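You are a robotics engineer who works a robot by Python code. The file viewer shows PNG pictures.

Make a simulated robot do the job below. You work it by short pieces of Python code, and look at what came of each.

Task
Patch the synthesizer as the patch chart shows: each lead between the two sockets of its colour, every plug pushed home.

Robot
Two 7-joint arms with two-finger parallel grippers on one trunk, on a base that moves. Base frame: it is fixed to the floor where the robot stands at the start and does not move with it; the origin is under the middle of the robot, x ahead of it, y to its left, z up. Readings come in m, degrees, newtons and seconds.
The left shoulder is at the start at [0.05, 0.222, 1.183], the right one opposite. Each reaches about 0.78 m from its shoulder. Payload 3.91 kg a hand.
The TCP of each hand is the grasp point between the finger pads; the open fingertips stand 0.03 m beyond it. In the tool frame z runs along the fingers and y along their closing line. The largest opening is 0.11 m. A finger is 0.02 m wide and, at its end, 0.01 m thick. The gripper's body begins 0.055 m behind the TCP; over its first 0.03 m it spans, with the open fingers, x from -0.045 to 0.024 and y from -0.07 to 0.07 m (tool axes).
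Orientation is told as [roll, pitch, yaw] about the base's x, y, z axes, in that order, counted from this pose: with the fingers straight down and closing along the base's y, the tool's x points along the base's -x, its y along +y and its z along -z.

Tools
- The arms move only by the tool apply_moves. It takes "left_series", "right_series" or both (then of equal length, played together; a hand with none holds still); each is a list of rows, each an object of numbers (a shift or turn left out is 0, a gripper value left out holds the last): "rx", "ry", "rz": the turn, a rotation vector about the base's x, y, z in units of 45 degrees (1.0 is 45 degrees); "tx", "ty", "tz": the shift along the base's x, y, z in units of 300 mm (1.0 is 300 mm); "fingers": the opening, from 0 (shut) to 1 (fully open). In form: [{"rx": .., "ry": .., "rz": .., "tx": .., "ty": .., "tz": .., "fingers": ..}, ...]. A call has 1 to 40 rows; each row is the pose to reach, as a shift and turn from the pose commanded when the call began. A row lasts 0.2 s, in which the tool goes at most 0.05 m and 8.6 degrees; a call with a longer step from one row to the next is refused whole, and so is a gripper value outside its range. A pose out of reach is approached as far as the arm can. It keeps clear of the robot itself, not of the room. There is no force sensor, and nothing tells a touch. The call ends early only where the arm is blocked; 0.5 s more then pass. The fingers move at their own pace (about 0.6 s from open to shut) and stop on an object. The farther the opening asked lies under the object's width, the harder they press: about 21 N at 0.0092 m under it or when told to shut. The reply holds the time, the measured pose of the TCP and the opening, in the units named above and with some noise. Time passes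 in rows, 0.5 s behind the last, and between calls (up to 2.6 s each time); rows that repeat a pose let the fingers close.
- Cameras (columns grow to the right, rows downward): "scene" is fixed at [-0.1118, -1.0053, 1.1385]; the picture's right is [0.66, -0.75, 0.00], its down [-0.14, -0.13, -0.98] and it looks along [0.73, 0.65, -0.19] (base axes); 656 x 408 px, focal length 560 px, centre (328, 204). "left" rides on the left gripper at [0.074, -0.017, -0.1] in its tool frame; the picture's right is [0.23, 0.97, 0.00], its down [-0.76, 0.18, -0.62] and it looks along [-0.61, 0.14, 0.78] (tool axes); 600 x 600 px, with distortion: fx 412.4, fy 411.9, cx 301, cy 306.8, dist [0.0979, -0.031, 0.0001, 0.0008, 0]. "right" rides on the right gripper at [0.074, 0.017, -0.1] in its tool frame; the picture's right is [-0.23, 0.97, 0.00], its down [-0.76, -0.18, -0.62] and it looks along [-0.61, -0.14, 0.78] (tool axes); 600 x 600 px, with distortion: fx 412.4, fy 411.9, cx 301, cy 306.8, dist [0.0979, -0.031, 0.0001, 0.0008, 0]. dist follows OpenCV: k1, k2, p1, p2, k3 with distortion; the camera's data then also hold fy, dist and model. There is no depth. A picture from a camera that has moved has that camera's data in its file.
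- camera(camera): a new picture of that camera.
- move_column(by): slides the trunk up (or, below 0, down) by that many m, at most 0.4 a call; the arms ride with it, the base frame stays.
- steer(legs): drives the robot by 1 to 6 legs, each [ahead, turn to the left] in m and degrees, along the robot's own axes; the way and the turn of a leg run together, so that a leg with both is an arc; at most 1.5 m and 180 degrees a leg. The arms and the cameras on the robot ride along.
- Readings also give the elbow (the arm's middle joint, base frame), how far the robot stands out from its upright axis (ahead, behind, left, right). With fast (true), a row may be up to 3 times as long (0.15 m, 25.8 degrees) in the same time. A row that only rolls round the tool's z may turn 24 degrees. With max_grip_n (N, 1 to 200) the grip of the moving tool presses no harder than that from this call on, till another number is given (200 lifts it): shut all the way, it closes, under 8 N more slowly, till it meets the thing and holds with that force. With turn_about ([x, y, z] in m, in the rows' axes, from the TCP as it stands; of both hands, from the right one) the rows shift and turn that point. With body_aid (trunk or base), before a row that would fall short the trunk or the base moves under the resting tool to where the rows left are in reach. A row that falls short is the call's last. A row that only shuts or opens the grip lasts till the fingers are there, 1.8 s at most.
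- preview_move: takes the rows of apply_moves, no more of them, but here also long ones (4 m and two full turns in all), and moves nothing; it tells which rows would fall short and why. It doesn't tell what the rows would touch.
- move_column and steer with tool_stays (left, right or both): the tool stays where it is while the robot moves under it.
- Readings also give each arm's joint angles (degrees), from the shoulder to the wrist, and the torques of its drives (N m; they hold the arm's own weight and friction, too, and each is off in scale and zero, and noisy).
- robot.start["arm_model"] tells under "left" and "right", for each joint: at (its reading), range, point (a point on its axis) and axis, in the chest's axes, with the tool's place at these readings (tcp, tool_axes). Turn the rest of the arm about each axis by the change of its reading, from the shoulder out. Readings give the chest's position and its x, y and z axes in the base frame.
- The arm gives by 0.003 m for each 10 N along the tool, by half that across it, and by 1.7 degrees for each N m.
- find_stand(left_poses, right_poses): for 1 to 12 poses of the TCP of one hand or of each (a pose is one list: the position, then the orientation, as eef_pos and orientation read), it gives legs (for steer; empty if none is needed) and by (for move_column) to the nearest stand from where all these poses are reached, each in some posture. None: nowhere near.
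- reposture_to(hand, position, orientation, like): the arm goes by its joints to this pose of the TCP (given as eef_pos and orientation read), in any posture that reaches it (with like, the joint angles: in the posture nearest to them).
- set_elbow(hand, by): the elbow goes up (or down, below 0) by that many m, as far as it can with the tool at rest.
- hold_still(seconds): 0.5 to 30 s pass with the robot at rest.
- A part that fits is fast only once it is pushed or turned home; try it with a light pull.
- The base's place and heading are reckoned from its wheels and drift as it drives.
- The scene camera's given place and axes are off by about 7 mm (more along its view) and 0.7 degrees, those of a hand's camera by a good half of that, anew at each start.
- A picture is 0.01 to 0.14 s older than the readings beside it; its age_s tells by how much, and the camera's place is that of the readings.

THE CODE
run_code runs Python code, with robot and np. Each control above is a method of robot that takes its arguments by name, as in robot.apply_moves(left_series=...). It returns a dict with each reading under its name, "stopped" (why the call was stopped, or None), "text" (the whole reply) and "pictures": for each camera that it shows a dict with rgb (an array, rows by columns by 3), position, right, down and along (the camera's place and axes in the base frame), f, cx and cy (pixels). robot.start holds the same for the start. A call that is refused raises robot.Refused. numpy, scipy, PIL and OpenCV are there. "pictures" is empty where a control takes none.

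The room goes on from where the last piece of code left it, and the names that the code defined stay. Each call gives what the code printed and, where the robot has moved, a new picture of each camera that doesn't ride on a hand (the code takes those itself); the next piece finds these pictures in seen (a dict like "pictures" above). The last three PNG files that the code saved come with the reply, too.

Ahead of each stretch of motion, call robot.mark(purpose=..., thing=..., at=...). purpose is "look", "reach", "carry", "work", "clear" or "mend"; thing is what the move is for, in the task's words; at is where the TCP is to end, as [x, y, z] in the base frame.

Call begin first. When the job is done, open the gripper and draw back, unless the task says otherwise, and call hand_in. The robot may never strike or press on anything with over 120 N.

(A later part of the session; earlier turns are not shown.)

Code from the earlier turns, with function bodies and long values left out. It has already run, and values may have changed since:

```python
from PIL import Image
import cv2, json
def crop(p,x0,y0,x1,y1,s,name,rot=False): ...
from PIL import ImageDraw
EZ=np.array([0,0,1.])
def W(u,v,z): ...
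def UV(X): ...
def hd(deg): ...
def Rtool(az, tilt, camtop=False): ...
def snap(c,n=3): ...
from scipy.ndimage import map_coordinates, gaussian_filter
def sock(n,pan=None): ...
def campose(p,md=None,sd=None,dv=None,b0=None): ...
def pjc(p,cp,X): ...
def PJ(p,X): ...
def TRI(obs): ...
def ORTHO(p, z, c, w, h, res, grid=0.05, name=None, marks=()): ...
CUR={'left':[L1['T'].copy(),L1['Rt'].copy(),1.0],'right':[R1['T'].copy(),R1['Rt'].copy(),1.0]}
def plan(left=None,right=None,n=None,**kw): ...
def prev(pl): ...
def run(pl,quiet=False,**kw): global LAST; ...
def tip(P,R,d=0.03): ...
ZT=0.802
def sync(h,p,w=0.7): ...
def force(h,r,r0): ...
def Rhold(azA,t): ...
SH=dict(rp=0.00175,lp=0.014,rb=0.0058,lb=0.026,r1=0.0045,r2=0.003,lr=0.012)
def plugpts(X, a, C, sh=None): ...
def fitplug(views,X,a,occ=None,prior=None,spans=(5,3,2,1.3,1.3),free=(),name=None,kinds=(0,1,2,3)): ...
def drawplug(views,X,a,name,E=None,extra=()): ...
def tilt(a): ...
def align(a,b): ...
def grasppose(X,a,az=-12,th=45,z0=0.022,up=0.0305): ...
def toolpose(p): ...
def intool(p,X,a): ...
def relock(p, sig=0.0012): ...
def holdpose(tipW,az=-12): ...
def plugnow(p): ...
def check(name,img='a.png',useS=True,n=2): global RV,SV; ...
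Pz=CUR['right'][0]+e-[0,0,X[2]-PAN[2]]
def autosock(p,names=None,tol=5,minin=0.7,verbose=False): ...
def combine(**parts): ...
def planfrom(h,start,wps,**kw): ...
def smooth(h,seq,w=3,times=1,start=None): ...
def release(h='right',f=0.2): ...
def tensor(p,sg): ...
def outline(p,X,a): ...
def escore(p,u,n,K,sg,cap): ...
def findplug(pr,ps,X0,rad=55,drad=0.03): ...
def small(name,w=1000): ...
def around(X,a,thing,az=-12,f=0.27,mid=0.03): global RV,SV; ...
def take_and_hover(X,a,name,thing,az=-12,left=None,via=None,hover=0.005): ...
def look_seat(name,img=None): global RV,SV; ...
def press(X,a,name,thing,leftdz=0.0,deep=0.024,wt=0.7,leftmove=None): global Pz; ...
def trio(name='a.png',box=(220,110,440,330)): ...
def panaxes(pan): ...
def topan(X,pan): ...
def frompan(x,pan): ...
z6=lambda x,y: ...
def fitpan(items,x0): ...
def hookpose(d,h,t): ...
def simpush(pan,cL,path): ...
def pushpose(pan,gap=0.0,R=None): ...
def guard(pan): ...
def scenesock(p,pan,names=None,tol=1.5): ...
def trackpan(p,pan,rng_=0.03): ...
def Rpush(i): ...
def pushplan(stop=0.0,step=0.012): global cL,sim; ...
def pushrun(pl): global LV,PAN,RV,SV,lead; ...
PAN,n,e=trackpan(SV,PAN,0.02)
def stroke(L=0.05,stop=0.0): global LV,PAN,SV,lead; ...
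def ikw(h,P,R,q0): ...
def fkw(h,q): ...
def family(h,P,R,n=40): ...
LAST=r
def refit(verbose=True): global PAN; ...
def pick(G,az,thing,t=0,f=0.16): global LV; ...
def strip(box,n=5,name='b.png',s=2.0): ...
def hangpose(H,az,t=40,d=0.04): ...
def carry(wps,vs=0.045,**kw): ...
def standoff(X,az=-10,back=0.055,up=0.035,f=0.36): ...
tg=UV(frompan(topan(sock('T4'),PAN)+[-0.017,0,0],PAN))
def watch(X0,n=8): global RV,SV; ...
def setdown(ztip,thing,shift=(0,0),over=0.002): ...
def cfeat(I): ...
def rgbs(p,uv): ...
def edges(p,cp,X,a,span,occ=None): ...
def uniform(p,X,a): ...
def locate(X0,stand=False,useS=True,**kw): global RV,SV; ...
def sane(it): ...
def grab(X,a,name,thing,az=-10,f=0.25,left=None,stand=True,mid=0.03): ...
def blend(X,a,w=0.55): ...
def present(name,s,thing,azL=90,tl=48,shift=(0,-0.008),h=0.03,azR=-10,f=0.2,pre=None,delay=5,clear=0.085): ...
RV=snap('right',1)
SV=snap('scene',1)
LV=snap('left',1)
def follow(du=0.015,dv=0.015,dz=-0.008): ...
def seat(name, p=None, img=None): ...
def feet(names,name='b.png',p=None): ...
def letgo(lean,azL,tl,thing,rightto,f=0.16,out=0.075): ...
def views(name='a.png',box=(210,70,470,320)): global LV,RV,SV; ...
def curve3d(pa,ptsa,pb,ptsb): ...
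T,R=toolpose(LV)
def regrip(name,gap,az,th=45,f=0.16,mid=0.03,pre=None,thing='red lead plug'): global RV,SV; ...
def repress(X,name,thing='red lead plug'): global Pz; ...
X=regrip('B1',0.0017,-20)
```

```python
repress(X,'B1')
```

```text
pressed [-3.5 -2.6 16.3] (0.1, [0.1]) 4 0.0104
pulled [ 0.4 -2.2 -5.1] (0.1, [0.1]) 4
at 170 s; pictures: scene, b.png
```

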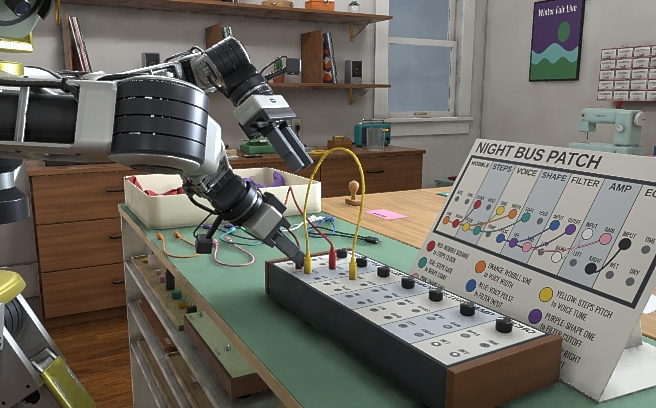

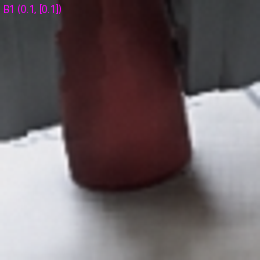

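```python
rel=release(f=0.16); P,R,_=rel[-1]
Xt=sock('T2')+EZ*(0.0015-0.014); Pg,Rg=grasppose(Xt,EZ,27,45,z0=0.0215,up=0.0315); Rm=Rtool(0,45)
seq=planfrom('right',rel[-1],[(P-0.055*R[:,2],R,0.16,0.02),(tip(W(0.575,-0.225,0.925),Rm),Rm,0.16,0.025),(Pg-0.095*Rg[:,2],Rg,0.16,0.025),(Pg-0.06*Rg[:,2],Rg,0.16,0.02)])
pl={'right':rel+seq}; t=prev(pl); print(len(pl['right']),t)
if t.startswith('every'):
    robot.mark(purpose='mend',thing='red lead plug',at=[float(x) for x in seq[-1][0]]); r=run(pl); views(); print(RV['obs'].keys(),intool(RV,Xt,EZ))
```

```text
15 every row is in reach
right t 174.0 uv [ 0.6281 -0.2431  0.9361] err mm [-1.2  1.7 -1. ] deg [ 0.21  0.22 -0.12] w 0.0173 q [120.7, 6.6, -147.0, 89.4, -150.6, -19.9, -93.5] elbow [ 0.33 -0.4   1.26]
dict_keys(['B0', 'B3', 'B4', 'T1', 'T3', 'T5']) {'tip': [22.4, -2.2, 103.2], 'theta': 44.9, 'side': 0.3, 'up': 31.8, 'z0': 80.7, 'y': -2.04}
at 174 s; pictures: scene, a.png
```

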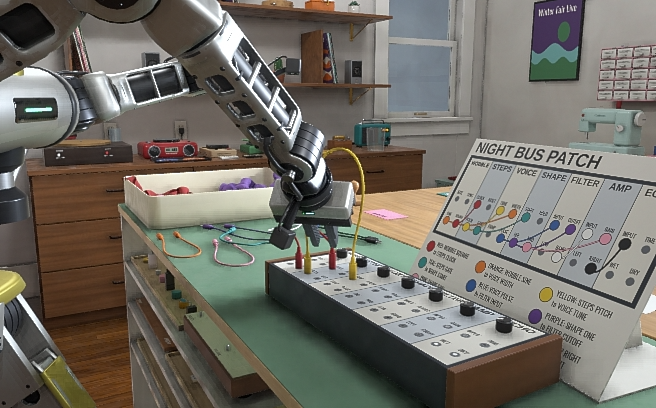

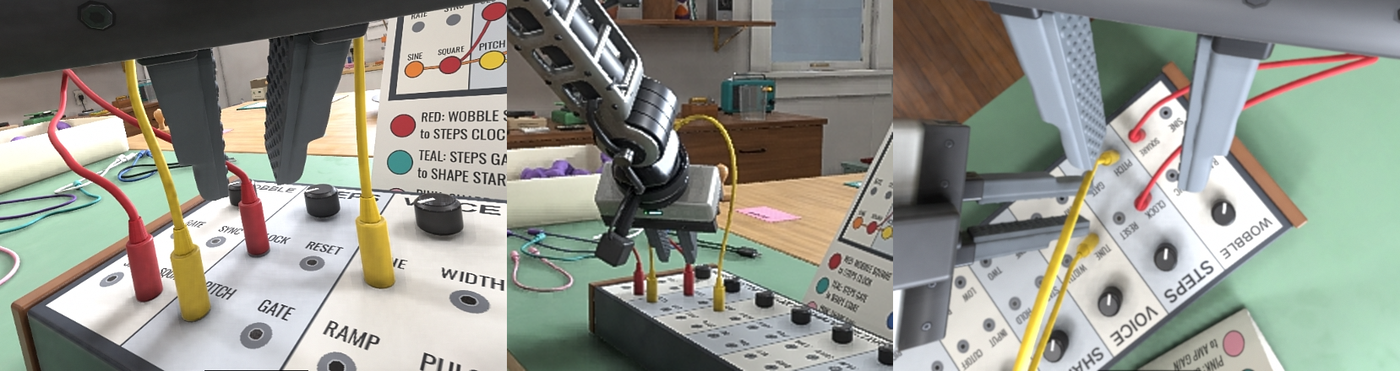

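```python
def elbow(h,by,thing):
    global LAST
    robot.mark(purpose='reach',thing=thing,at=[float(x) for x in CUR[h][0]])
    r=robot.set_elbow(hand=h,by=by); LAST=r; print(r['stopped'],r[h+'_joint angles'],UV(r[h+'_elbow']).round(2),(UV(r[h+'_eef_pos']-CUR[h][0])*1000).round(1)); return r
r=elbow('right',-0.19,'red lead plug')
RV=snap('right',1); autosock(RV); print(relock(RV))
if r['right_joint angles'][2]>-135: X=regrip('T2',0.0015,27)
```

```text
None [119.1, 8.8, -144.0, 89.5, -159.9, -18.5, -86.5] [ 0.32 -0.41  1.25] [-1.5  0.5 -0. ]
(5, [0.4, 1.6, 1.2, 0.2, -0.5, 0.9], 0.2)
at 175 s; pictures: scene
```

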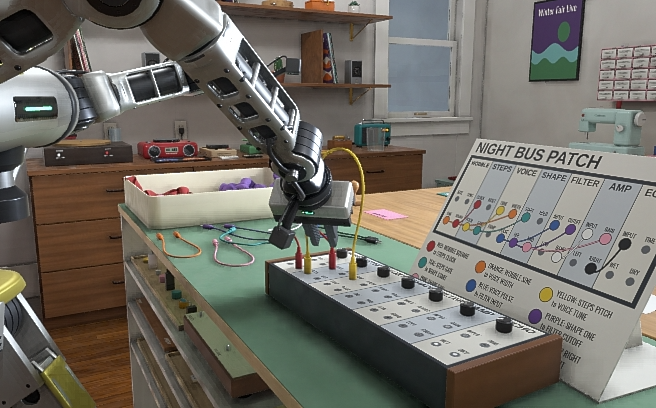

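```python
X=regrip('T2',0.0015,27)
```

```text
right t 176.2 uv [ 0.6589 -0.2144  0.8937] err mm [ 0.6 -0.6 -1. ] deg [-0.08 -0.15  0.06] w 0.0173 q [111.6, 0.1, -145.2, 79.6, -151.0, -17.6, -93.1] elbow [ 0.36 -0.38  1.22]
force [ 1.8  1.1 -2.4]
(4, [1.2, 0.5, 0.1, -0.5, 0.3, 0.6], 0.2) {'tip': [22.8, 1.0, 43.1], 'theta': 45.0, 'side': -0.2, 'up': 32.2, 'z0': 20.4, 'y': 0.92}
at 176 s; pictures: scene, a.png
```

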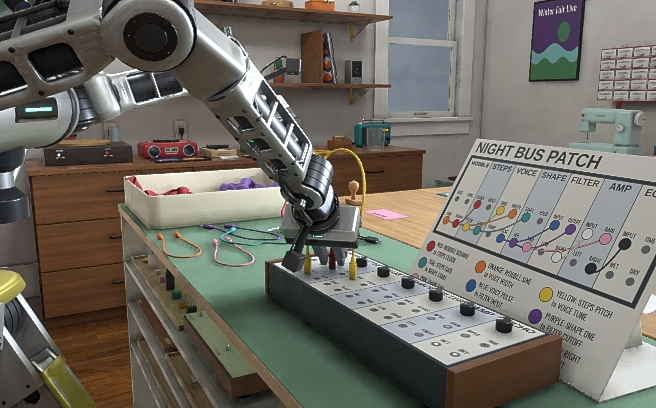

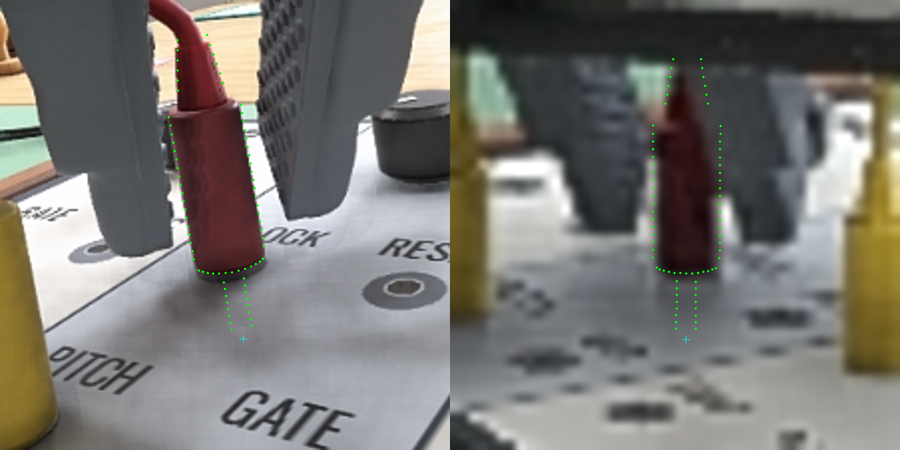

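```python
repress(X,'T2')
```

```text
pressed [-5.  -0.7 19.1] (0.1, [0.1]) 5 0.0108
pulled [ 2.2  0.1 -3.3] (0.1, [0.1]) 5
at 179 s; pictures: scene, b.png
```

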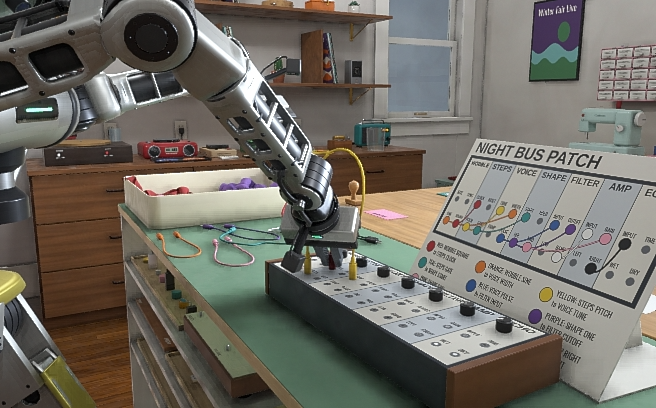

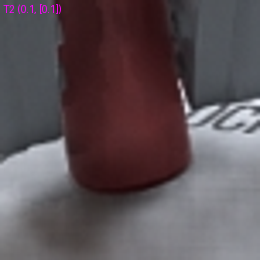

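```python
rel=release(f=0.16); P,R,_=rel[-1]; Rw=Rtool(-10,45); Rm=Rtool(15,45)
sr=rel+planfrom('right',rel[-1],[(P-0.06*R[:,2],R,0.16,0.02),(P-0.11*R[:,2],R,0.16,0.025),(tip(W(0.555,-0.32,0.96),Rm),Rm,0.25),(tip(W(0.54,-0.39,0.95),Rw),Rw,0.36)])
P,R,_=CUR['left']; Ra=Rhold(95,25); Ro=Rtool(66,0)
sl=plan(left=[(P-0.025*R[:,2],R,0.3,0.025),(tip(W(0.63,0.03,1.04),Ra),Ra,0.3),(tip(W(0.60,0.18,0.97),Rhold(75,8)),Rhold(75,8),0.3),(tip(W(0.565,0.255,0.875),Ro),Ro,0.3)])['left']
pl=combine(right=(sr,0),left=(sl,2)); t=prev(pl); print(len(pl['left']),t)
def tableview(c,w=0.3,h=0.24):
    global LV
    LV=snap('left',2); im=ORTHO(LV,ZT+0.002,c,w,h,0.0004); A=np.array(im); B=cv2.resize(LV['rgb'][:450][::-1,::-1],(int(A.shape[0]*4/3),A.shape[0])); Image.fromarray(np.hstack([A,B])).save('a.png')
if t.startswith('every'):
    robot.mark(purpose='reach',thing='orange lead',at=[float(x) for x in pl['left'][-1][0]]); r=run(pl); tableview((0.56,0.29))
```

```text
18 right hand would fall short: row 9, 10, 11, 12, 13, 14, 15, 16, 17, 18 (row 9: joint 3, 5 at its end (1 is at the shoulder); short by 0.012 m and 1.0 degrees; another posture of the arm reaches the last pose; with body_aid the robot looks for a place from which the rows are in reach)
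at 179 s; pictures: scene
```

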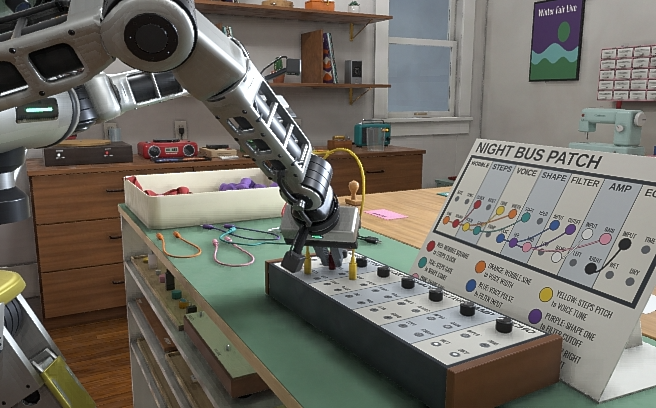

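```python
P,R,_=rel[-1]
sr=rel+planfrom('right',rel[-1],[(P-0.06*R[:,2],R,0.16,0.02),(P-0.11*R[:,2],R,0.16,0.025),(P-0.11*R[:,2]-0.04*hd(27),R,0.3,0.025)])
pl=combine(right=(sr,0),left=(sl,2)); t=prev(pl); print(len(pl['left']),t)
if t.startswith('every'):
    robot.mark(purpose='reach',thing='orange lead',at=[float(x) for x in pl['left'][-1][0]]); r=run(pl); tableview((0.56,0.29))
    qa=np.array(r['right_joint angles']); Pw=tip(W(0.54,-0.39,0.96),Rw)
    for q0 in ([70,45,-70,115,-130,55,-130],[85,45,-85,115,-130,50,-130]):
        ql,e=ikw('right',Pw,Rw,q0); print(ql.round(),UV(fkw('right',ql)[2][3]).round(2),[UV(fkw('right',qa+(ql-qa)*t)[0]+0.03*fkw('right',qa+(ql-qa)*t)[1][:,2]).round(2).tolist() for t in np.linspace(0,1,7)])
```

```text
18 right hand would fall short: row 10, 11, 12, 13, 14, 15, 16, 17, 18 (row 10: joint 3, 5 at its end (1 is at the shoulder); short by 0.007 m and 0.0 degrees; another posture of the arm reaches the last pose; with body_aid the robot looks for a place from which the rows are in reach)
at 179 s; pictures: scene
```

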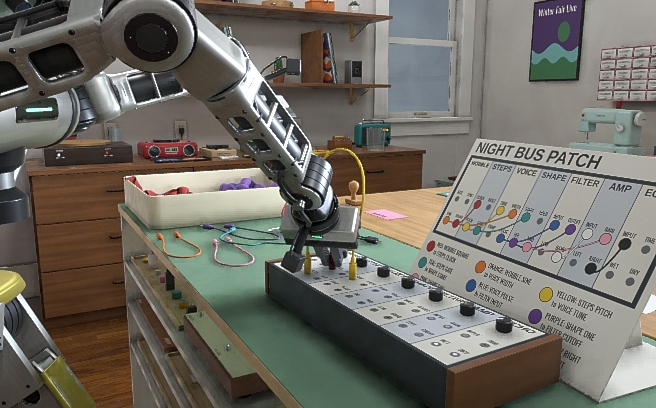

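```python
P,R,_=rel[-1]; good=None
for (az1,t1,p1) in [(22,25,(0.605,-0.27,0.95)),(10,25,(0.595,-0.26,0.95)),(10,35,(0.59,-0.25,0.94)),(0,45,(0.575,-0.225,0.925)),(20,15,(0.60,-0.275,0.95))]:
    R1_=Rtool(az1,t1); R2_=Rtool(-5,min(45,t1+8))
    sr=rel+planfrom('right',rel[-1],[(P-0.05*R[:,2],R,0.16,0.02),(P-0.085*R[:,2],R,0.16,0.025),(tip(W(*p1),R1_),R1_,0.2,0.025),(tip(W(0.555,-0.31,0.95),R2_),R2_,0.3),(tip(W(0.54,-0.39,0.95),Rw),Rw,0.36)])
    t=prev({'right':sr}); print((az1,t1),len(sr),t[:150])
    if t.startswith('every') and good is None: good=sr; print('taken')
```

```text
(22, 25) 17 right hand would fall short: row 8, 9, 10, 11, 12, 13, 14, 15, 16, 17 (row 8: joint 3, 5 at its end (1 is at the shoulder); short by 0.016 m and 5.0 d
(10, 25) 17 right hand would fall short: row 8, 9, 10, 11, 12, 13, 14, 15, 16, 17 (row 8: joint 3, 5 at its end (1 is at the shoulder); short by 0.006 m and 2.0 d
(10, 35) 16 right hand would fall short: row 9, 10, 11, 12, 13, 14, 15, 16 (row 9: joint 3, 5 at its end (1 is at the shoulder); short by 0.013 m and 5.0 degrees;
(0, 45) 17 every row is in reach
taken
(20, 15) 19 right hand would fall short: row 8, 9, 10, 11, 12, 13, 14, 15, 16, 17, 18, 19 (row 8: joint 3, 5 at its end (1 is at the shoulder); short by 0.013 m a
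at 179 s; pictures: scene
```

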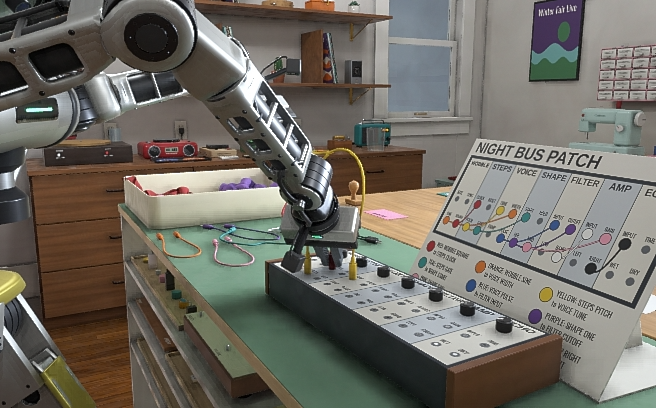

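```python
pl=combine(right=(good,0),left=(sl,2)); t=prev(pl); print(len(pl['left']),t)
if t.startswith('every'):
    robot.mark(purpose='reach',thing='orange lead',at=[float(x) for x in pl['left'][-1][0]]); r=run(pl); tableview((0.56,0.29))
```

```text
18 every row is in reach
right t 182.6 uv [ 0.5186 -0.3965  0.9702] err mm [-0.5 -2.9 -1. ] deg [0.16 0.07 0.44] w 0.0389 q [115.7, 55.7, -123.9, 120.4, -111.3, 32.6, -140.9] elbow [ 0.14 -0.55  1.19]
left t 182.6 uv [0.5635 0.2551 0.9042] err mm [-1.5  0.1 -0.8] deg [-0.5   0.11 -0.4 ] w 0.0331 q [102.3, 118.6, -104.0, 130.5, -96.1, 91.1, -53.8] elbow [0.33 0.43 1.09]
at 183 s; pictures: scene, a.png
```

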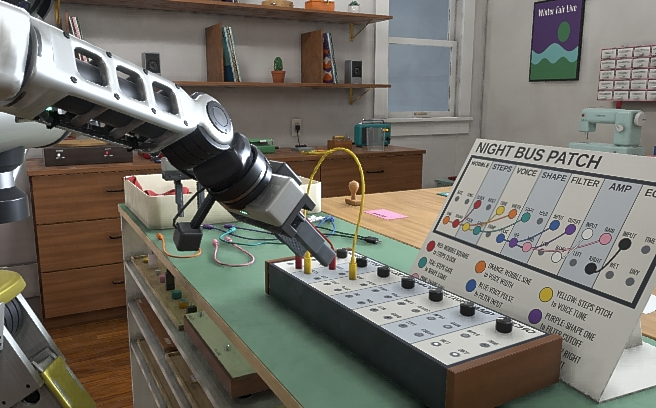

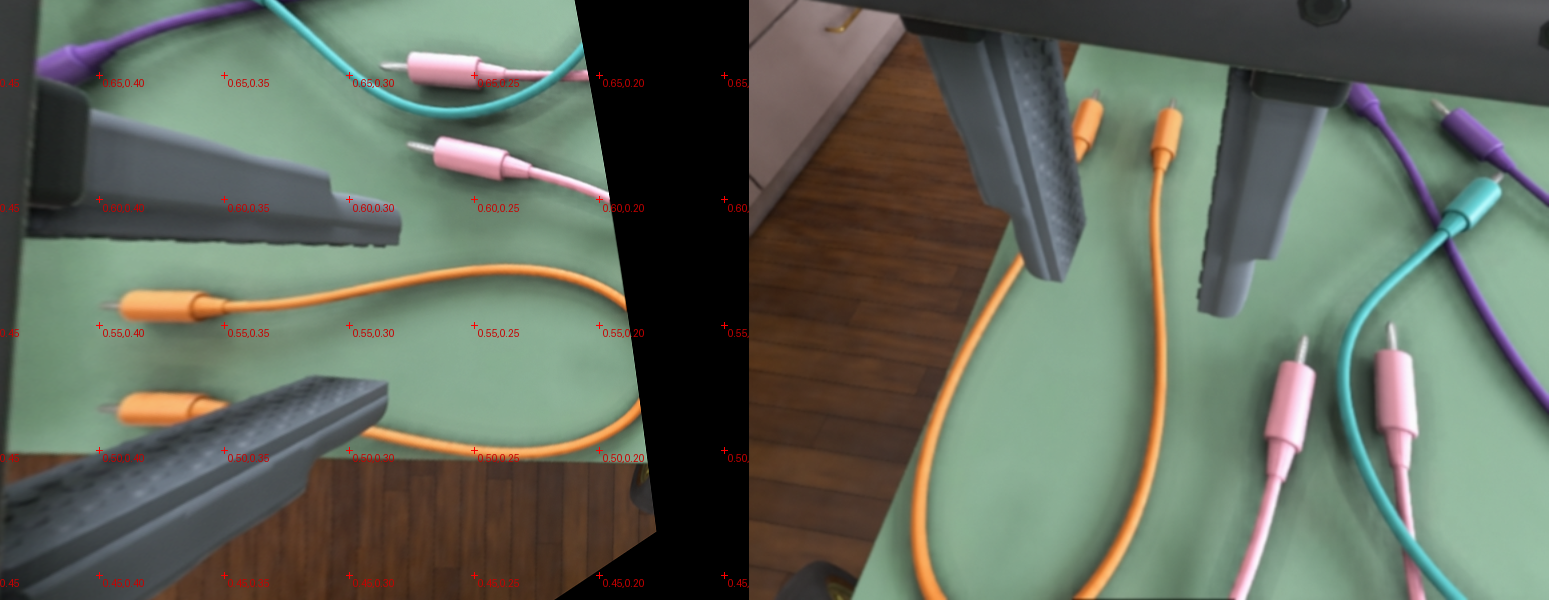

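```python
r=elbow('right',-0.12,'orange lead')
w=pick(W(0.571,0.261,0),77,'orange lead')
def lift(G,az0,H,az1,thing,t1=40,ztop=1.115,t0=0,zslow=1.06):
    Rs=[Rhold(az0+(az1-az0)*k,t0+(t1-t0)*k) for k in (0,0.25,0.7,1)]; F=np.array(H[:2])-0.04*UV(hd(az1+180))[:2]; G=UV(G)[:2]; at=lambda k,z:W(*(G+(F-G)*k),z)
    pl=plan(left=[(tip(at(0,0.85),Rs[0]),Rs[0],0,0.022),(tip(at(0.4,0.93),Rs[1]),Rs[1],0,0.028),(tip(at(0.9,1.01),Rs[2]),Rs[2],0,0.025),(tip(at(1,zslow),Rs[3]),Rs[3],0,0.016),(tip(at(1,ztop),Rs[3]),Rs[3],0,0.006)])
    t=prev(pl)
    if not t.startswith('every'): print(t); return False
    robot.mark(purpose='carry',thing=thing,at=[float(x) for x in pl['left'][-1][0]]); r=run(pl); return True
if 0.002<w<0.0045:
    ok=lift(W(0.571,0.261,0),77,(0.58,0.225),88,'orange lead'); views(box=(120,70,380,300))
```

```text
None [68.6, 58.5, -68.4, 120.3, -115.3, 56.5, -155.1] [ 0.13 -0.55  1.07] [-0.1 -2.4 -0.6]
left t 185.9 uv [0.5711 0.2589 0.83  ] err mm [ 0.1 -2.1  0.4] deg [0.  0.  0.3] w 0.018 q [101.6, 115.4, -120.4, 125.3, -105.9, 76.9, -41.6] elbow [0.35 0.43 1.09]
force [ 0.7  0.5 -0.7]
width 0.0034
left t 191.6 uv [0.5604 0.2795 1.1386] err mm [-1.3 -1.9  0.6] deg [0.11 0.3  0.24] w 0.0034 q [99.2, 123.9, -59.4, 108.7, -48.1, 101.6, -42.7] elbow [0.3  0.43 1.11]
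at 192 s; pictures: scene, a.png
```

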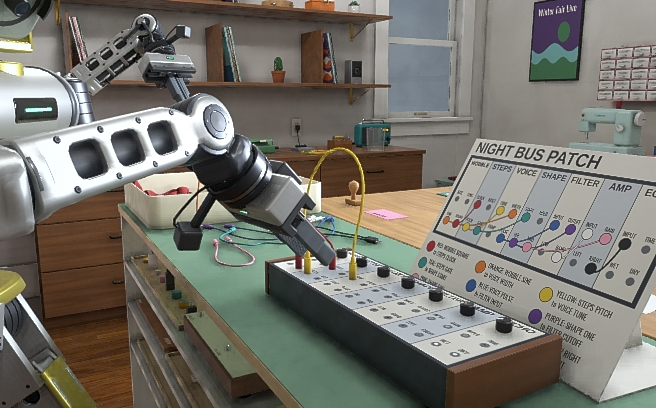

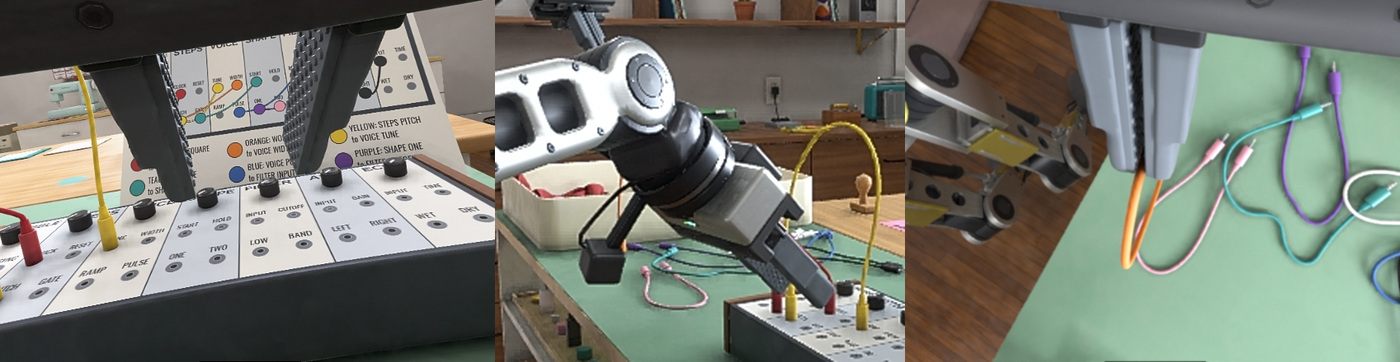

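```python
def bring(name,wps,thing,azR=-12,zf=1.185,az=110,t1=40,off=(-0.017,-0.008),lag=2):
    global tg
    sync('left',snap('left',1),0.8)
    tg=UV(frompan(topan(sock(name),PAN)+[off[0],off[1],0],PAN))
    sl=carry(wps+[(tg[0],tg[1],zf,az,t1)]); sr=plan(right=[standoff(W(*tg),azR)],vs=0.028)['right']
    pl=combine(left=(sl,0),right=(sr,max(0,len(sl)-len(sr)+lag))); t=prev(pl)
    if not t.startswith('every'): print(len(sl),t); return False
    robot.mark(purpose='carry',thing=thing,at=[float(x) for x in sl[-1][0]]); run(pl); return True
if bring('T5',[(0.59,0.13,1.20,95),(0.58,-0.10,1.24,105),(0.58,-0.305,1.23,110)],'orange lead'):
    o=watch(W(tg[0],tg[1],0.90),5); LV=snap('left',1); trio(box=(230,60,450,320)); small('a.png',1300)
```

```text
left t 200.4 uv [ 0.6182 -0.2586  1.2078] err mm [ 2.  -1.5 -0.2] deg [ 0.04 -0.39 -0.08] w 0.003 q [110.5, 21.2, -71.3, 90.3, -100.8, 89.4, 47.8] elbow [0.59 0.09 1.23]
right t 200.4 uv [ 0.5799 -0.3147  0.944 ] err mm [ 1.  -1.6 -2.7] deg [0.29 0.35 0.41] w 0.0389 q [68.5, 38.2, -72.8, 113.5, -131.0, 63.4, -140.5] elbow [ 0.23 -0.52  1.04]
[[ 654.  -303.   894.2   -4.    -0.     0.8    1.5]
 [ 637.8 -307.3  896.2    8.     0.     0.8    1.5]
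 [ 659.4 -296.8  893.    -4.    -0.     0.8    1.4]
 [ 650.6 -302.2  894.    -8.    -0.     0.8    1.3]
 [ 654.8 -298.2  894.3    0.     0.     0.9    1.5]]
at 210 s; pictures: scene, a.png
```

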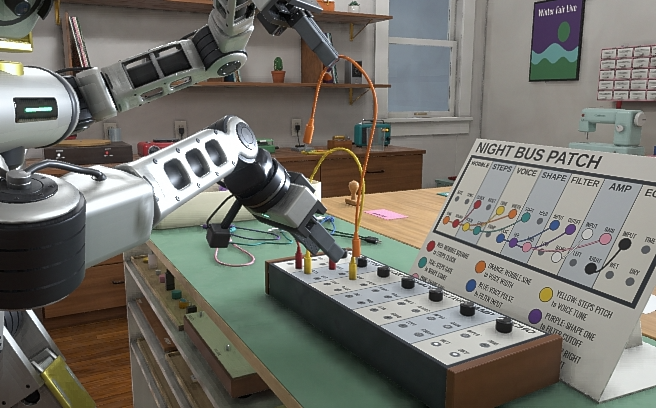

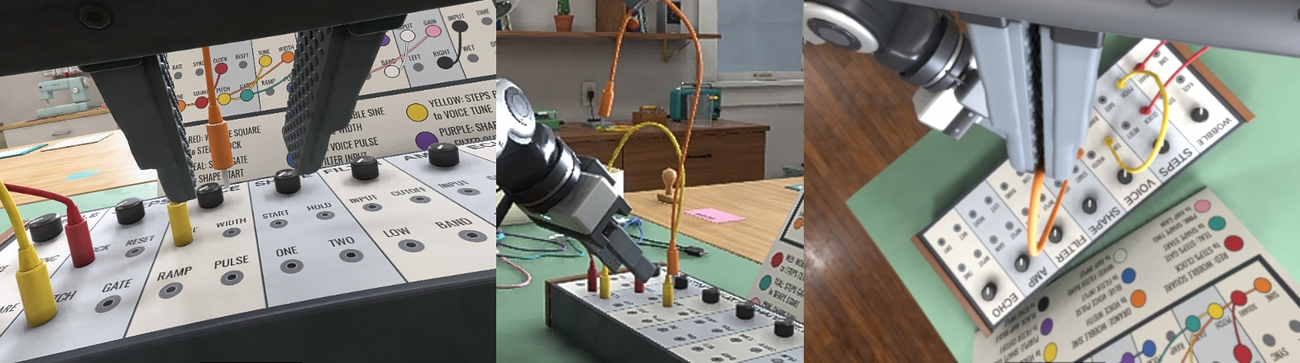

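```python
r=setdown(np.median(o[:,2])/1000,'orange lead')
X,a=locate(W(*np.median(o[:,:2],0)/1000,PAN[2]),stand=True)
```

```text
[(3.29, -8.0), (3.55, -3.2), (3.55, -3.2), (3.54, -3.0)]
lock (14, [0.1, -0.4, -0.5, -0.8, -0.1, -0.2], 0.19) (0.9, 1.55) {'n': [74, 60], 'med': [0.1, 0.27], 'sig': [0.28, 0.07, 0.11], 'siga': [0.8, 0.2]}
tip [ 0.6543 -0.2968  0.8605] over panel 0.0 tilt [-3.2 -1.1] moves px [[-0.1, -0.0], [-0.0, -0.0], [-0.0, -0.0]]
at 212 s; pictures: scene, a.png
```

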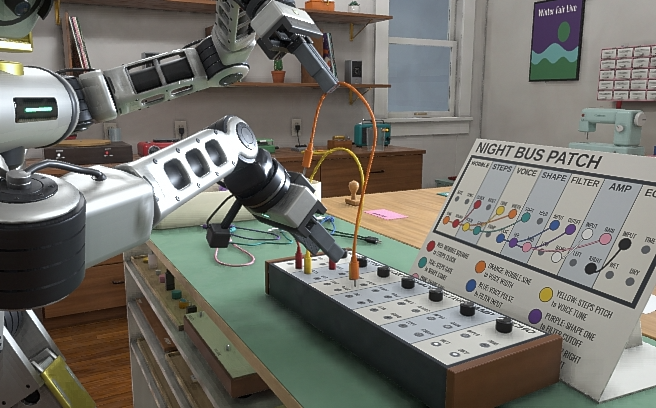

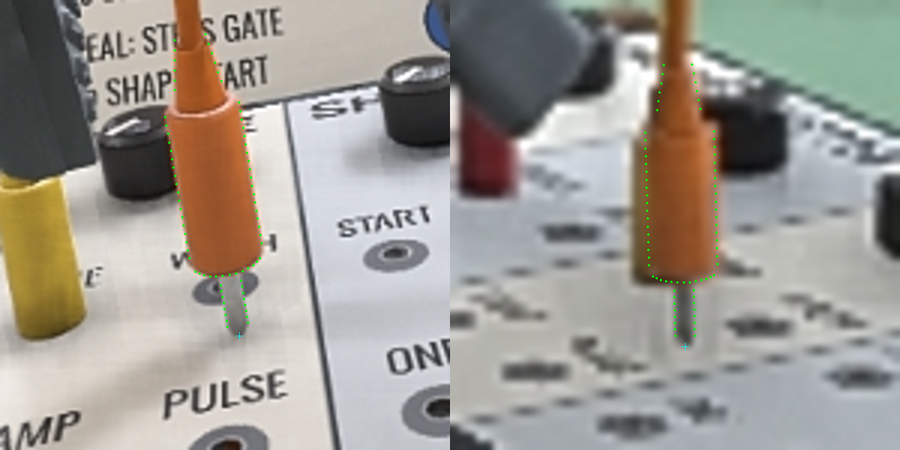

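```python
X,a=grab(X,a,'T5','orange lead plug',az=-13,f=0.22)
```

```text
right t 213.4 uv [ 0.6363 -0.2995  0.906 ] err mm [-0.3  0.   0.3] deg [-0.07 -0.07 -0.27] w 0.0238 q [64.9, 28.9, -75.3, 100.4, -140.1, 55.7, -139.1] elbow [ 0.26 -0.49  1.01]
lock (10, [-0.7, 0.4, 0.3, -0.1, -0.7, -0.8], 0.26) {'n': [71, 30], 'med': [0.1, 0.14], 'sig': [0.26, 0.04, 0.15], 'siga': [1.1, 0.1]} moved [-0.  -0.   0.2] {'tip': [22.0, 0.5, 44.0], 'theta': 43.4, 'side': -0.1, 'up': 32.0, 'z0': 20.8, 'y': 0.51}
joint {'n': [72, 75, 60], 'med': [0.1, 0.15, 0.27], 'sig': [0.24, 0.04, 0.08], 'siga': [0.6, 0.1]} {'tip': [22.0, 0.5, 44.2], 'theta': 44.4, 'side': -0.2, 'up': 31.5, 'z0': 21.7, 'y': 0.46}
right t 214.9 uv [ 0.6554 -0.2964  0.911 ] err mm [-0.7 -0.5 -1.5] deg [-0.09 -0.08  0.23] w 0.0103 q [68.6, 24.4, -75.8, 93.9, -134.2, 58.5, -143.2] elbow [ 0.28 -0.47  1.02]
lock (8, [0.4, -0.0, 0.6, -0.2, -1.0, -1.4], 0.17) {'n': [52, 36], 'med': [0.19, 0.13], 'sig': [0.28, 0.06, 0.12], 'siga': [1.0, 0.2]}
tip-socket mm [-0.89  0.61  4.57] pred [-0.72  0.19  4.56] tilt [-0.6  0.1] {'tip': [22.1, 0.4, 44.1], 'theta': 43.9, 'side': 0.1, 'up': 31.8, 'z0': 21.2, 'y': 0.52}
at 215 s; pictures: scene, a.png
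```

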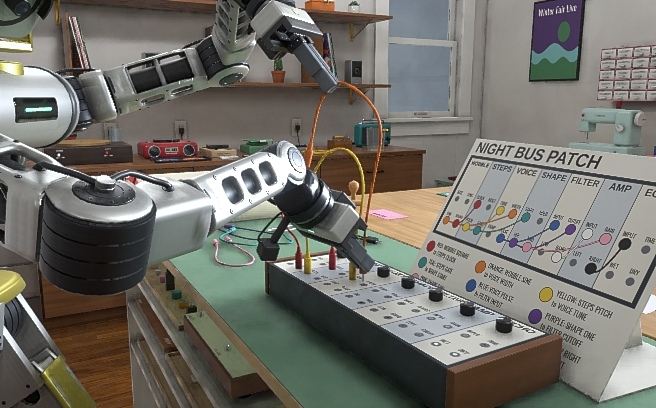

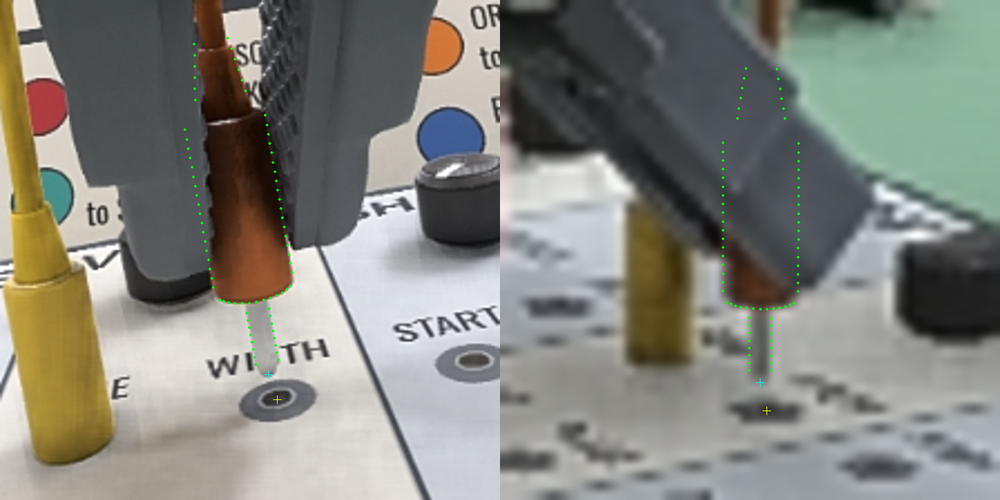

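```python
X,a=blend(X,a,0.7)
st=press(X,a,'T5','orange lead plug',leftdz=0.008); feet(['T5','T4'])
if st and st[0]<0.5:
    Rl=Rhold(100,44)
    tgt=present('B0',0.09,'orange lead, other plug',azL=88,tl=48,shift=(-0.022,0.004),h=0.032,azR=-18,f=0.16,pre=[(tip(W(0.615,-0.19,1.11),Rl),Rl,0,0.03)],delay=4)
    if tgt is not None: views('c.png',box=(220,80,450,320))
```

```text
pressed: force [-2.4 -1.7 13.1] seat (-0.0, [-0.0]) 8 stopped None
pulled: force [-4.7 -1.7 -3. ] seat (0.2, [0.2]) 8
right t 222.7 uv [ 0.5173 -0.1411  0.9684] err mm [-0.5  0.7 -0.3] deg [-0.07  0.02  0.13] w 0.0391 q [70.3, 9.9, -79.6, 125.8, -147.1, 96.4, -107.2] elbow [ 0.34 -0.42  1.02]
left t 222.7 uv [ 0.6038 -0.1535  1.0419] err mm [ 0.3 -0.5 -0.7] deg [-0.11 -0.2   0.32] w 0.003 q [84.0, 57.1, -72.3, 127.6, -108.0, 59.4, 30.9] elbow [0.58 0.26 1.11]
at 223 s; pictures: scene, a.png, b.png, c.png
```

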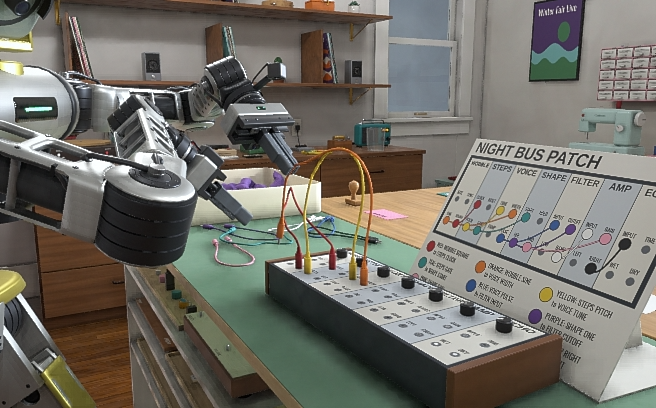

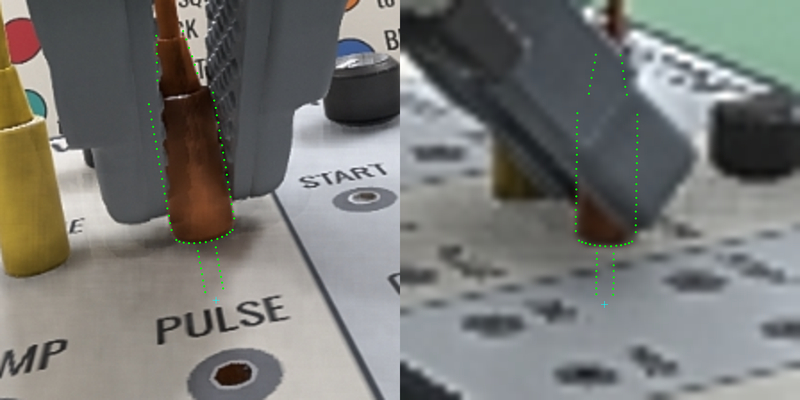

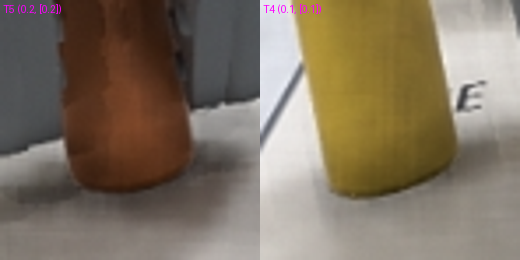

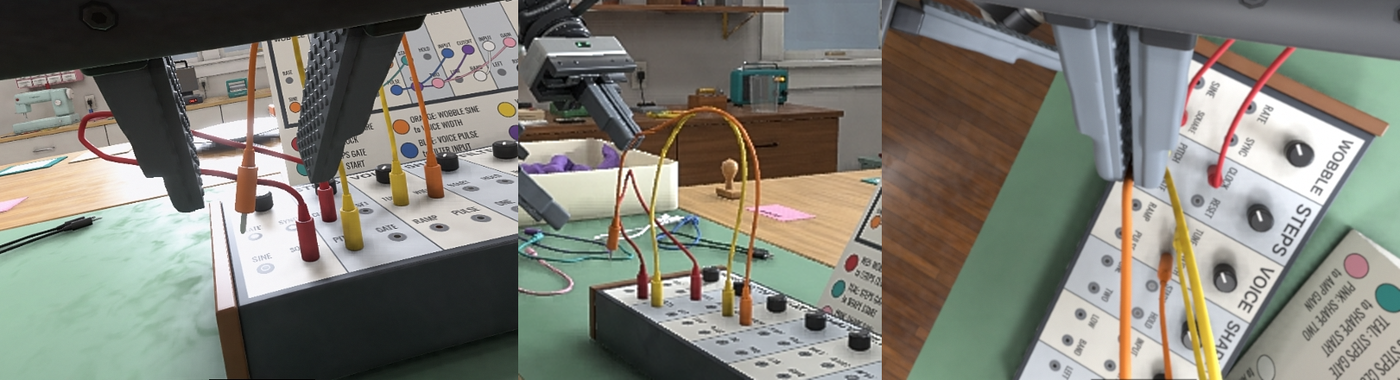

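```python
X,a=locate(tgt)
```

```text
[(3.36, 2.4), (3.35, 2.2), (3.36, 2.4), (3.35, 2.4)]
lock (8, [-0.2, -1.2, -0.1, 0.9, 0.8, 0.8], 0.19) (0.86, 1.35) {'n': [76, 71], 'med': [0.14, 0.31], 'sig': [0.45, 0.09, 0.1], 'siga': [0.9, 0.2]}
tip [ 0.6038 -0.1333  0.8941] over panel 33.6 tilt [  2.4 -13.9] moves px [[0.0, 0.0], [0.0, 0.0], [0.0, 0.0]]
at 223 s; pictures: a.png
```

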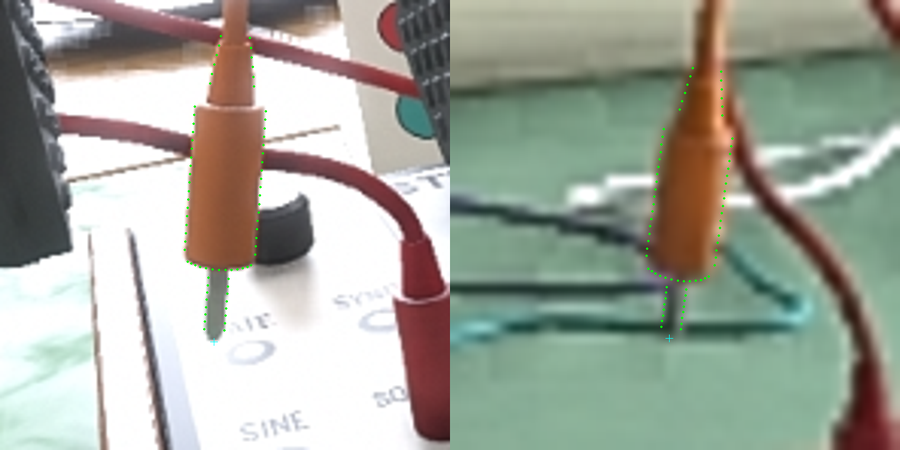

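```python
def grab(X,a,name,thing,az=-10,f=0.25,left=None,stand=True,mid=0.03,via=None):
    X1,a1,X2,a2=around(X,a,thing,az,f,mid); it=intool(RV,X2,a2)
    if not sane(it) or np.linalg.norm(X1-X2)>0.002: print('NOT SANE'); return X2,a2
    tg=sock(name)
    if via is None: via=[X2+[0,0,0.008],tg+[0,0,0.009]] if stand else [tg+[0,0,min(0.014,max(0.008,X2[2]-tg[2]))]]
    if callable(left): left=left(tg+[0,0,0.005]-X2)
    return take_and_hover(X2,a2,name,thing,az,left=left,via=via,hover=0.0055)
X,a=grab(X,a,'B0','orange lead, other plug',az=-21,f=0.23,left=follow(-0.005,0.012,-0.008),stand=False,via=[sock('B0')+W(-0.02,0.003,0.008)])
```

```text
right t 224.8 uv [ 0.5874 -0.1458  0.939 ] err mm [-3.1 -1.5 -0.5] deg [-0.1  -0.16  0.16] w 0.0258 q [64.9, 11.2, -75.6, 110.1, -144.6, 77.1, -109.9] elbow [ 0.32 -0.42  1.  ]
lock (4, [0.9, 0.0, 1.7, 0.0, 0.3, 0.8], 0.14) {'n': [74, 29], 'med': [0.13, 0.22], 'sig': [0.35, 0.07, 0.15], 'siga': [1.2, 0.2]} moved [0.5 0.7 0.3] {'tip': [20.5, 1.6, 44.2], 'theta': 43.8, 'side': -0.2, 'up': 29.6, 'z0': 22.8, 'y': 1.49}
joint {'n': [73, 47, 70], 'med': [0.15, 0.69, 0.27], 'sig': [0.41, 0.06, 0.09], 'siga': [0.8, 0.1]} {'tip': [20.6, 1.6, 44.4], 'theta': 44.6, 'side': -0.6, 'up': 29.3, 'z0': 23.6, 'y': 1.34}
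right t 227.0 uv [ 0.6037 -0.1433  0.9116] err mm [-0.8 -0.5 -0.5] deg [ 0.1   0.07 -0.13] w 0.0106 q [67.9, 5.6, -83.9, 103.7, -151.9, 81.5, -111.5] elbow [ 0.35 -0.39  1.01]
left t 227.0 uv [ 0.6138 -0.1506  1.0049] err mm [-1.3  0.8 -1. ] deg [-0.11 -0.2   0.32] w 0.003 q [78.5, 58.3, -74.6, 126.6, -113.3, 54.7, 29.3] elbow [0.58 0.27 1.09]
lock (3, [0.4, -0.4, 0.6, -0.0, 0.2, 0.4], 0.07) {'n': [50, 33], 'med': [0.14, 0.19], 'sig': [0.31, 0.06, 0.14], 'siga': [1.0, 0.2]}
tip-socket mm [-0.48 -0.11  6.76] pred [ 0.25 -0.41  6.04] tilt [-0.7 -0.2] {'tip': [20.6, 0.3, 43.4], 'theta': 43.8, 'side': -0.1, 'up': 29.8, 'z0': 21.9, 'y': 0.22}
at 227 s; pictures: scene, a.png
```

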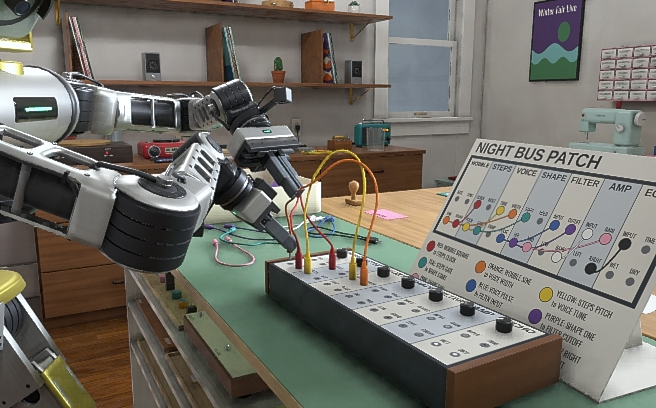

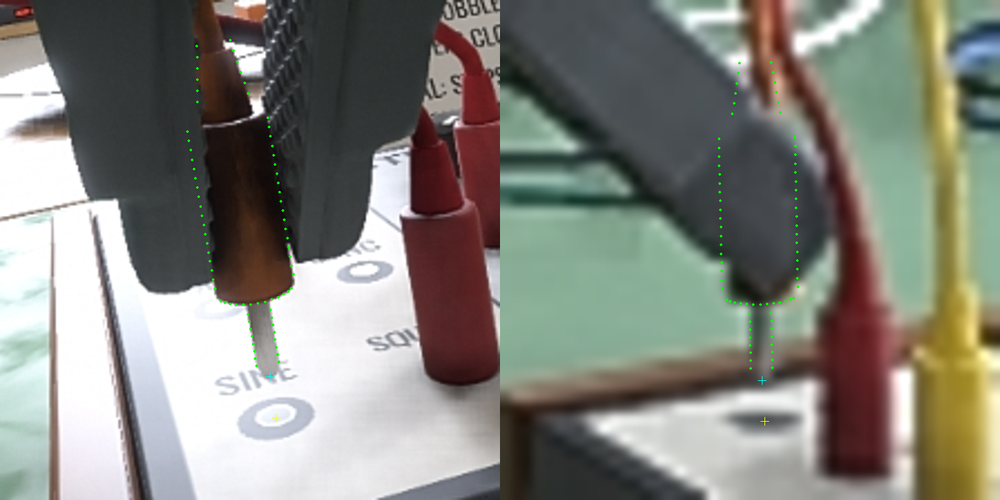

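```python
def letgo(thing,rightto,f=0.16,out=0.095,lean=None,azL=None,tl=None,delay=3):
    rel=release(f=f); P,R,_=rel[-1]
    back=planfrom('right',rel[-1],[(P-0.05*R[:,2],None,f,0.02)]+rightto)
    sync('left',snap('left',1),0.7); Pl,Rl,_=CUR['left']; s1=[]
    if lean is not None:
        Rl=Rhold(azL,tl); Pl=tip(lean,Rl); s1=plan(left=[(Pl,Rl,0,0.02)])['left']
    op=[(Pl,Rl,0.25)]*2; s2=planfrom('left',op[-1],[(Pl-out*Rl[:,2],Rl,0.3,0.022)])
    pl=combine(right=(rel+back,0),left=(s1+op+s2,delay)); t=prev(pl)
    if not t.startswith('every'): print(t); return
    robot.mark(purpose='clear',thing=thing,at=[float(x) for x in pl['left'][-1][0]]); r=run(pl); print(r['left_joint torques'])
def waitpose(v,az=-15,u=0.54): R=Rtool(az,45); return (tip(W(u,v,0.95),R),R,0.36)
X,a=blend(X,a,0.7)
st=press(X,a,'B0','orange lead, other plug',leftdz=0.018); feet(['B0','B1'])
if st and st[0]<0.5:
    letgo('orange lead',[waitpose(-0.17,-18),waitpose(-0.42)]); views('a.png',box=(210,80,450,320))
```

```text
pressed: force [ 0.4 -2.1 15.5] seat (0.1, [0.1]) 1 stopped None
pulled: force [ 2.3 -0.3 -9.2] seat (1.0, [0.1, 1.0]) 1
at 231 s; pictures: scene, a.png, b.png
```

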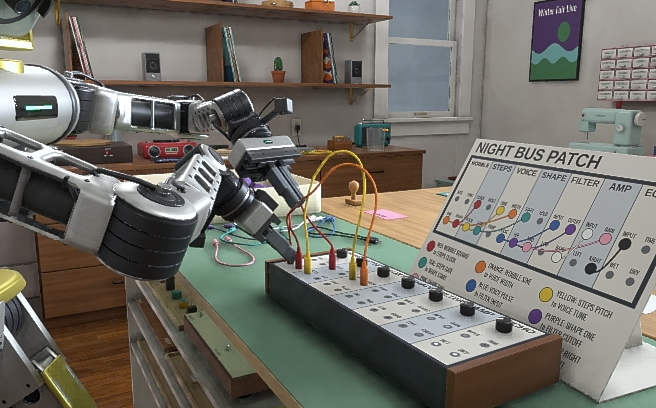

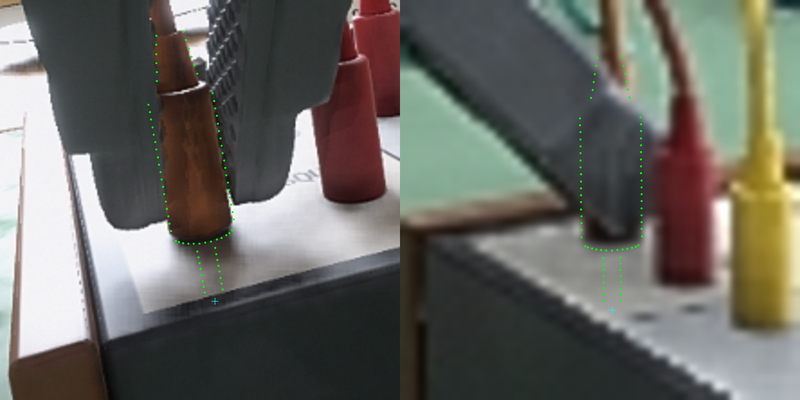

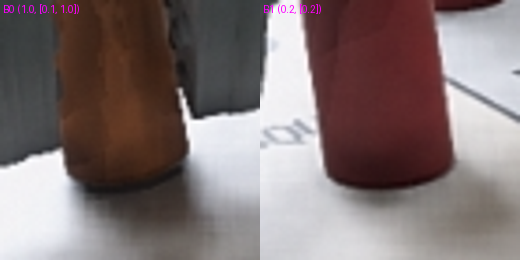

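```python
def give(): return round(float((RV['T'][2]+RV['dv'][2]-CUR['right'][0][2])*1000),1),round(float((LAST['right_eef_pos'][2]-CUR['right'][0][2])*1000),1)
print('give',give(),intool(RV,sock('B0')-EZ*0.013,EZ))
R=CUR['right'][1]; rA=LAST
robot.mark(purpose='work',thing='orange lead, other plug',at=[float(x) for x in Pz-[0,0,0.014]])
r=run({'right':[(Pz-[0,0,z],R,0) for z in (0.016,0.020,0.024)]},quiet=True); st,n=look_seat('B0'); print('pressed',force('right',r,rA).round(1),st,give(),intool(RV,sock('B0')-EZ*0.014,EZ)); zs=RV['T'][2]+RV['dv'][2]; print('seated z rel Pz',(zs-Pz[2])*1000)
r=run(plan(right=[(Pz-[0,0,0.0135],None,0,0.005)]),quiet=True); st,n=look_seat('B0'); print('pulled',force('right',r,rA).round(1),st,give()); feet(['B0','B1'])
```

```text
give (-0.8, -2.2) {'tip': [20.4, -0.1, 43.9], 'theta': 43.9, 'side': -0.0, 'up': 29.5, 'z0': 22.6, 'y': -0.13}
pressed [-4.  -2.2 19.2] (0.3, [0.3]) (10.7, 10.3) {'tip': [20.9, -0.1, 43.7], 'theta': 44.9, 'side': -0.1, 'up': 29.6, 'z0': 22.7, 'y': -0.19}
seated z rel Pz -13.28141056031562
pulled [-2.4 -0.7  1.7] (0.2, [0.2]) (0.5, -0.7)
at 233 s; pictures: scene, b.png
```

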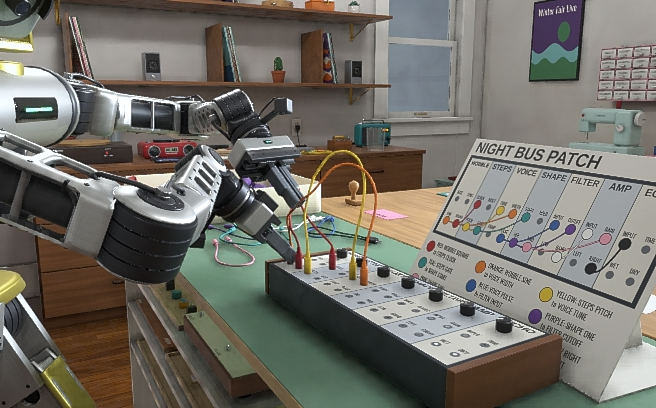

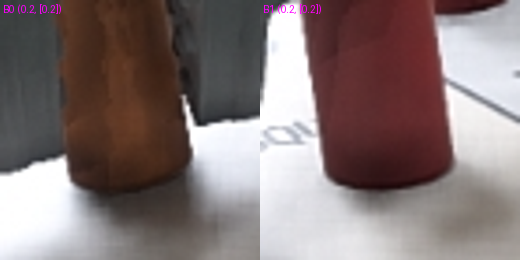

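```python
r=run(plan(right=[(Pz-[0,0,0.011],None,0,0.005)]),quiet=True); st,n=look_seat('B0'); print('pulled',force('right',r,rA).round(1),st,give()); feet(['B0','B1'])
```

```text
pulled [-1.1 -0.5  0.1] (2.8, [1.7, 2.8]) (0.0, -0.9)
at 234 s; pictures: scene, b.png
```

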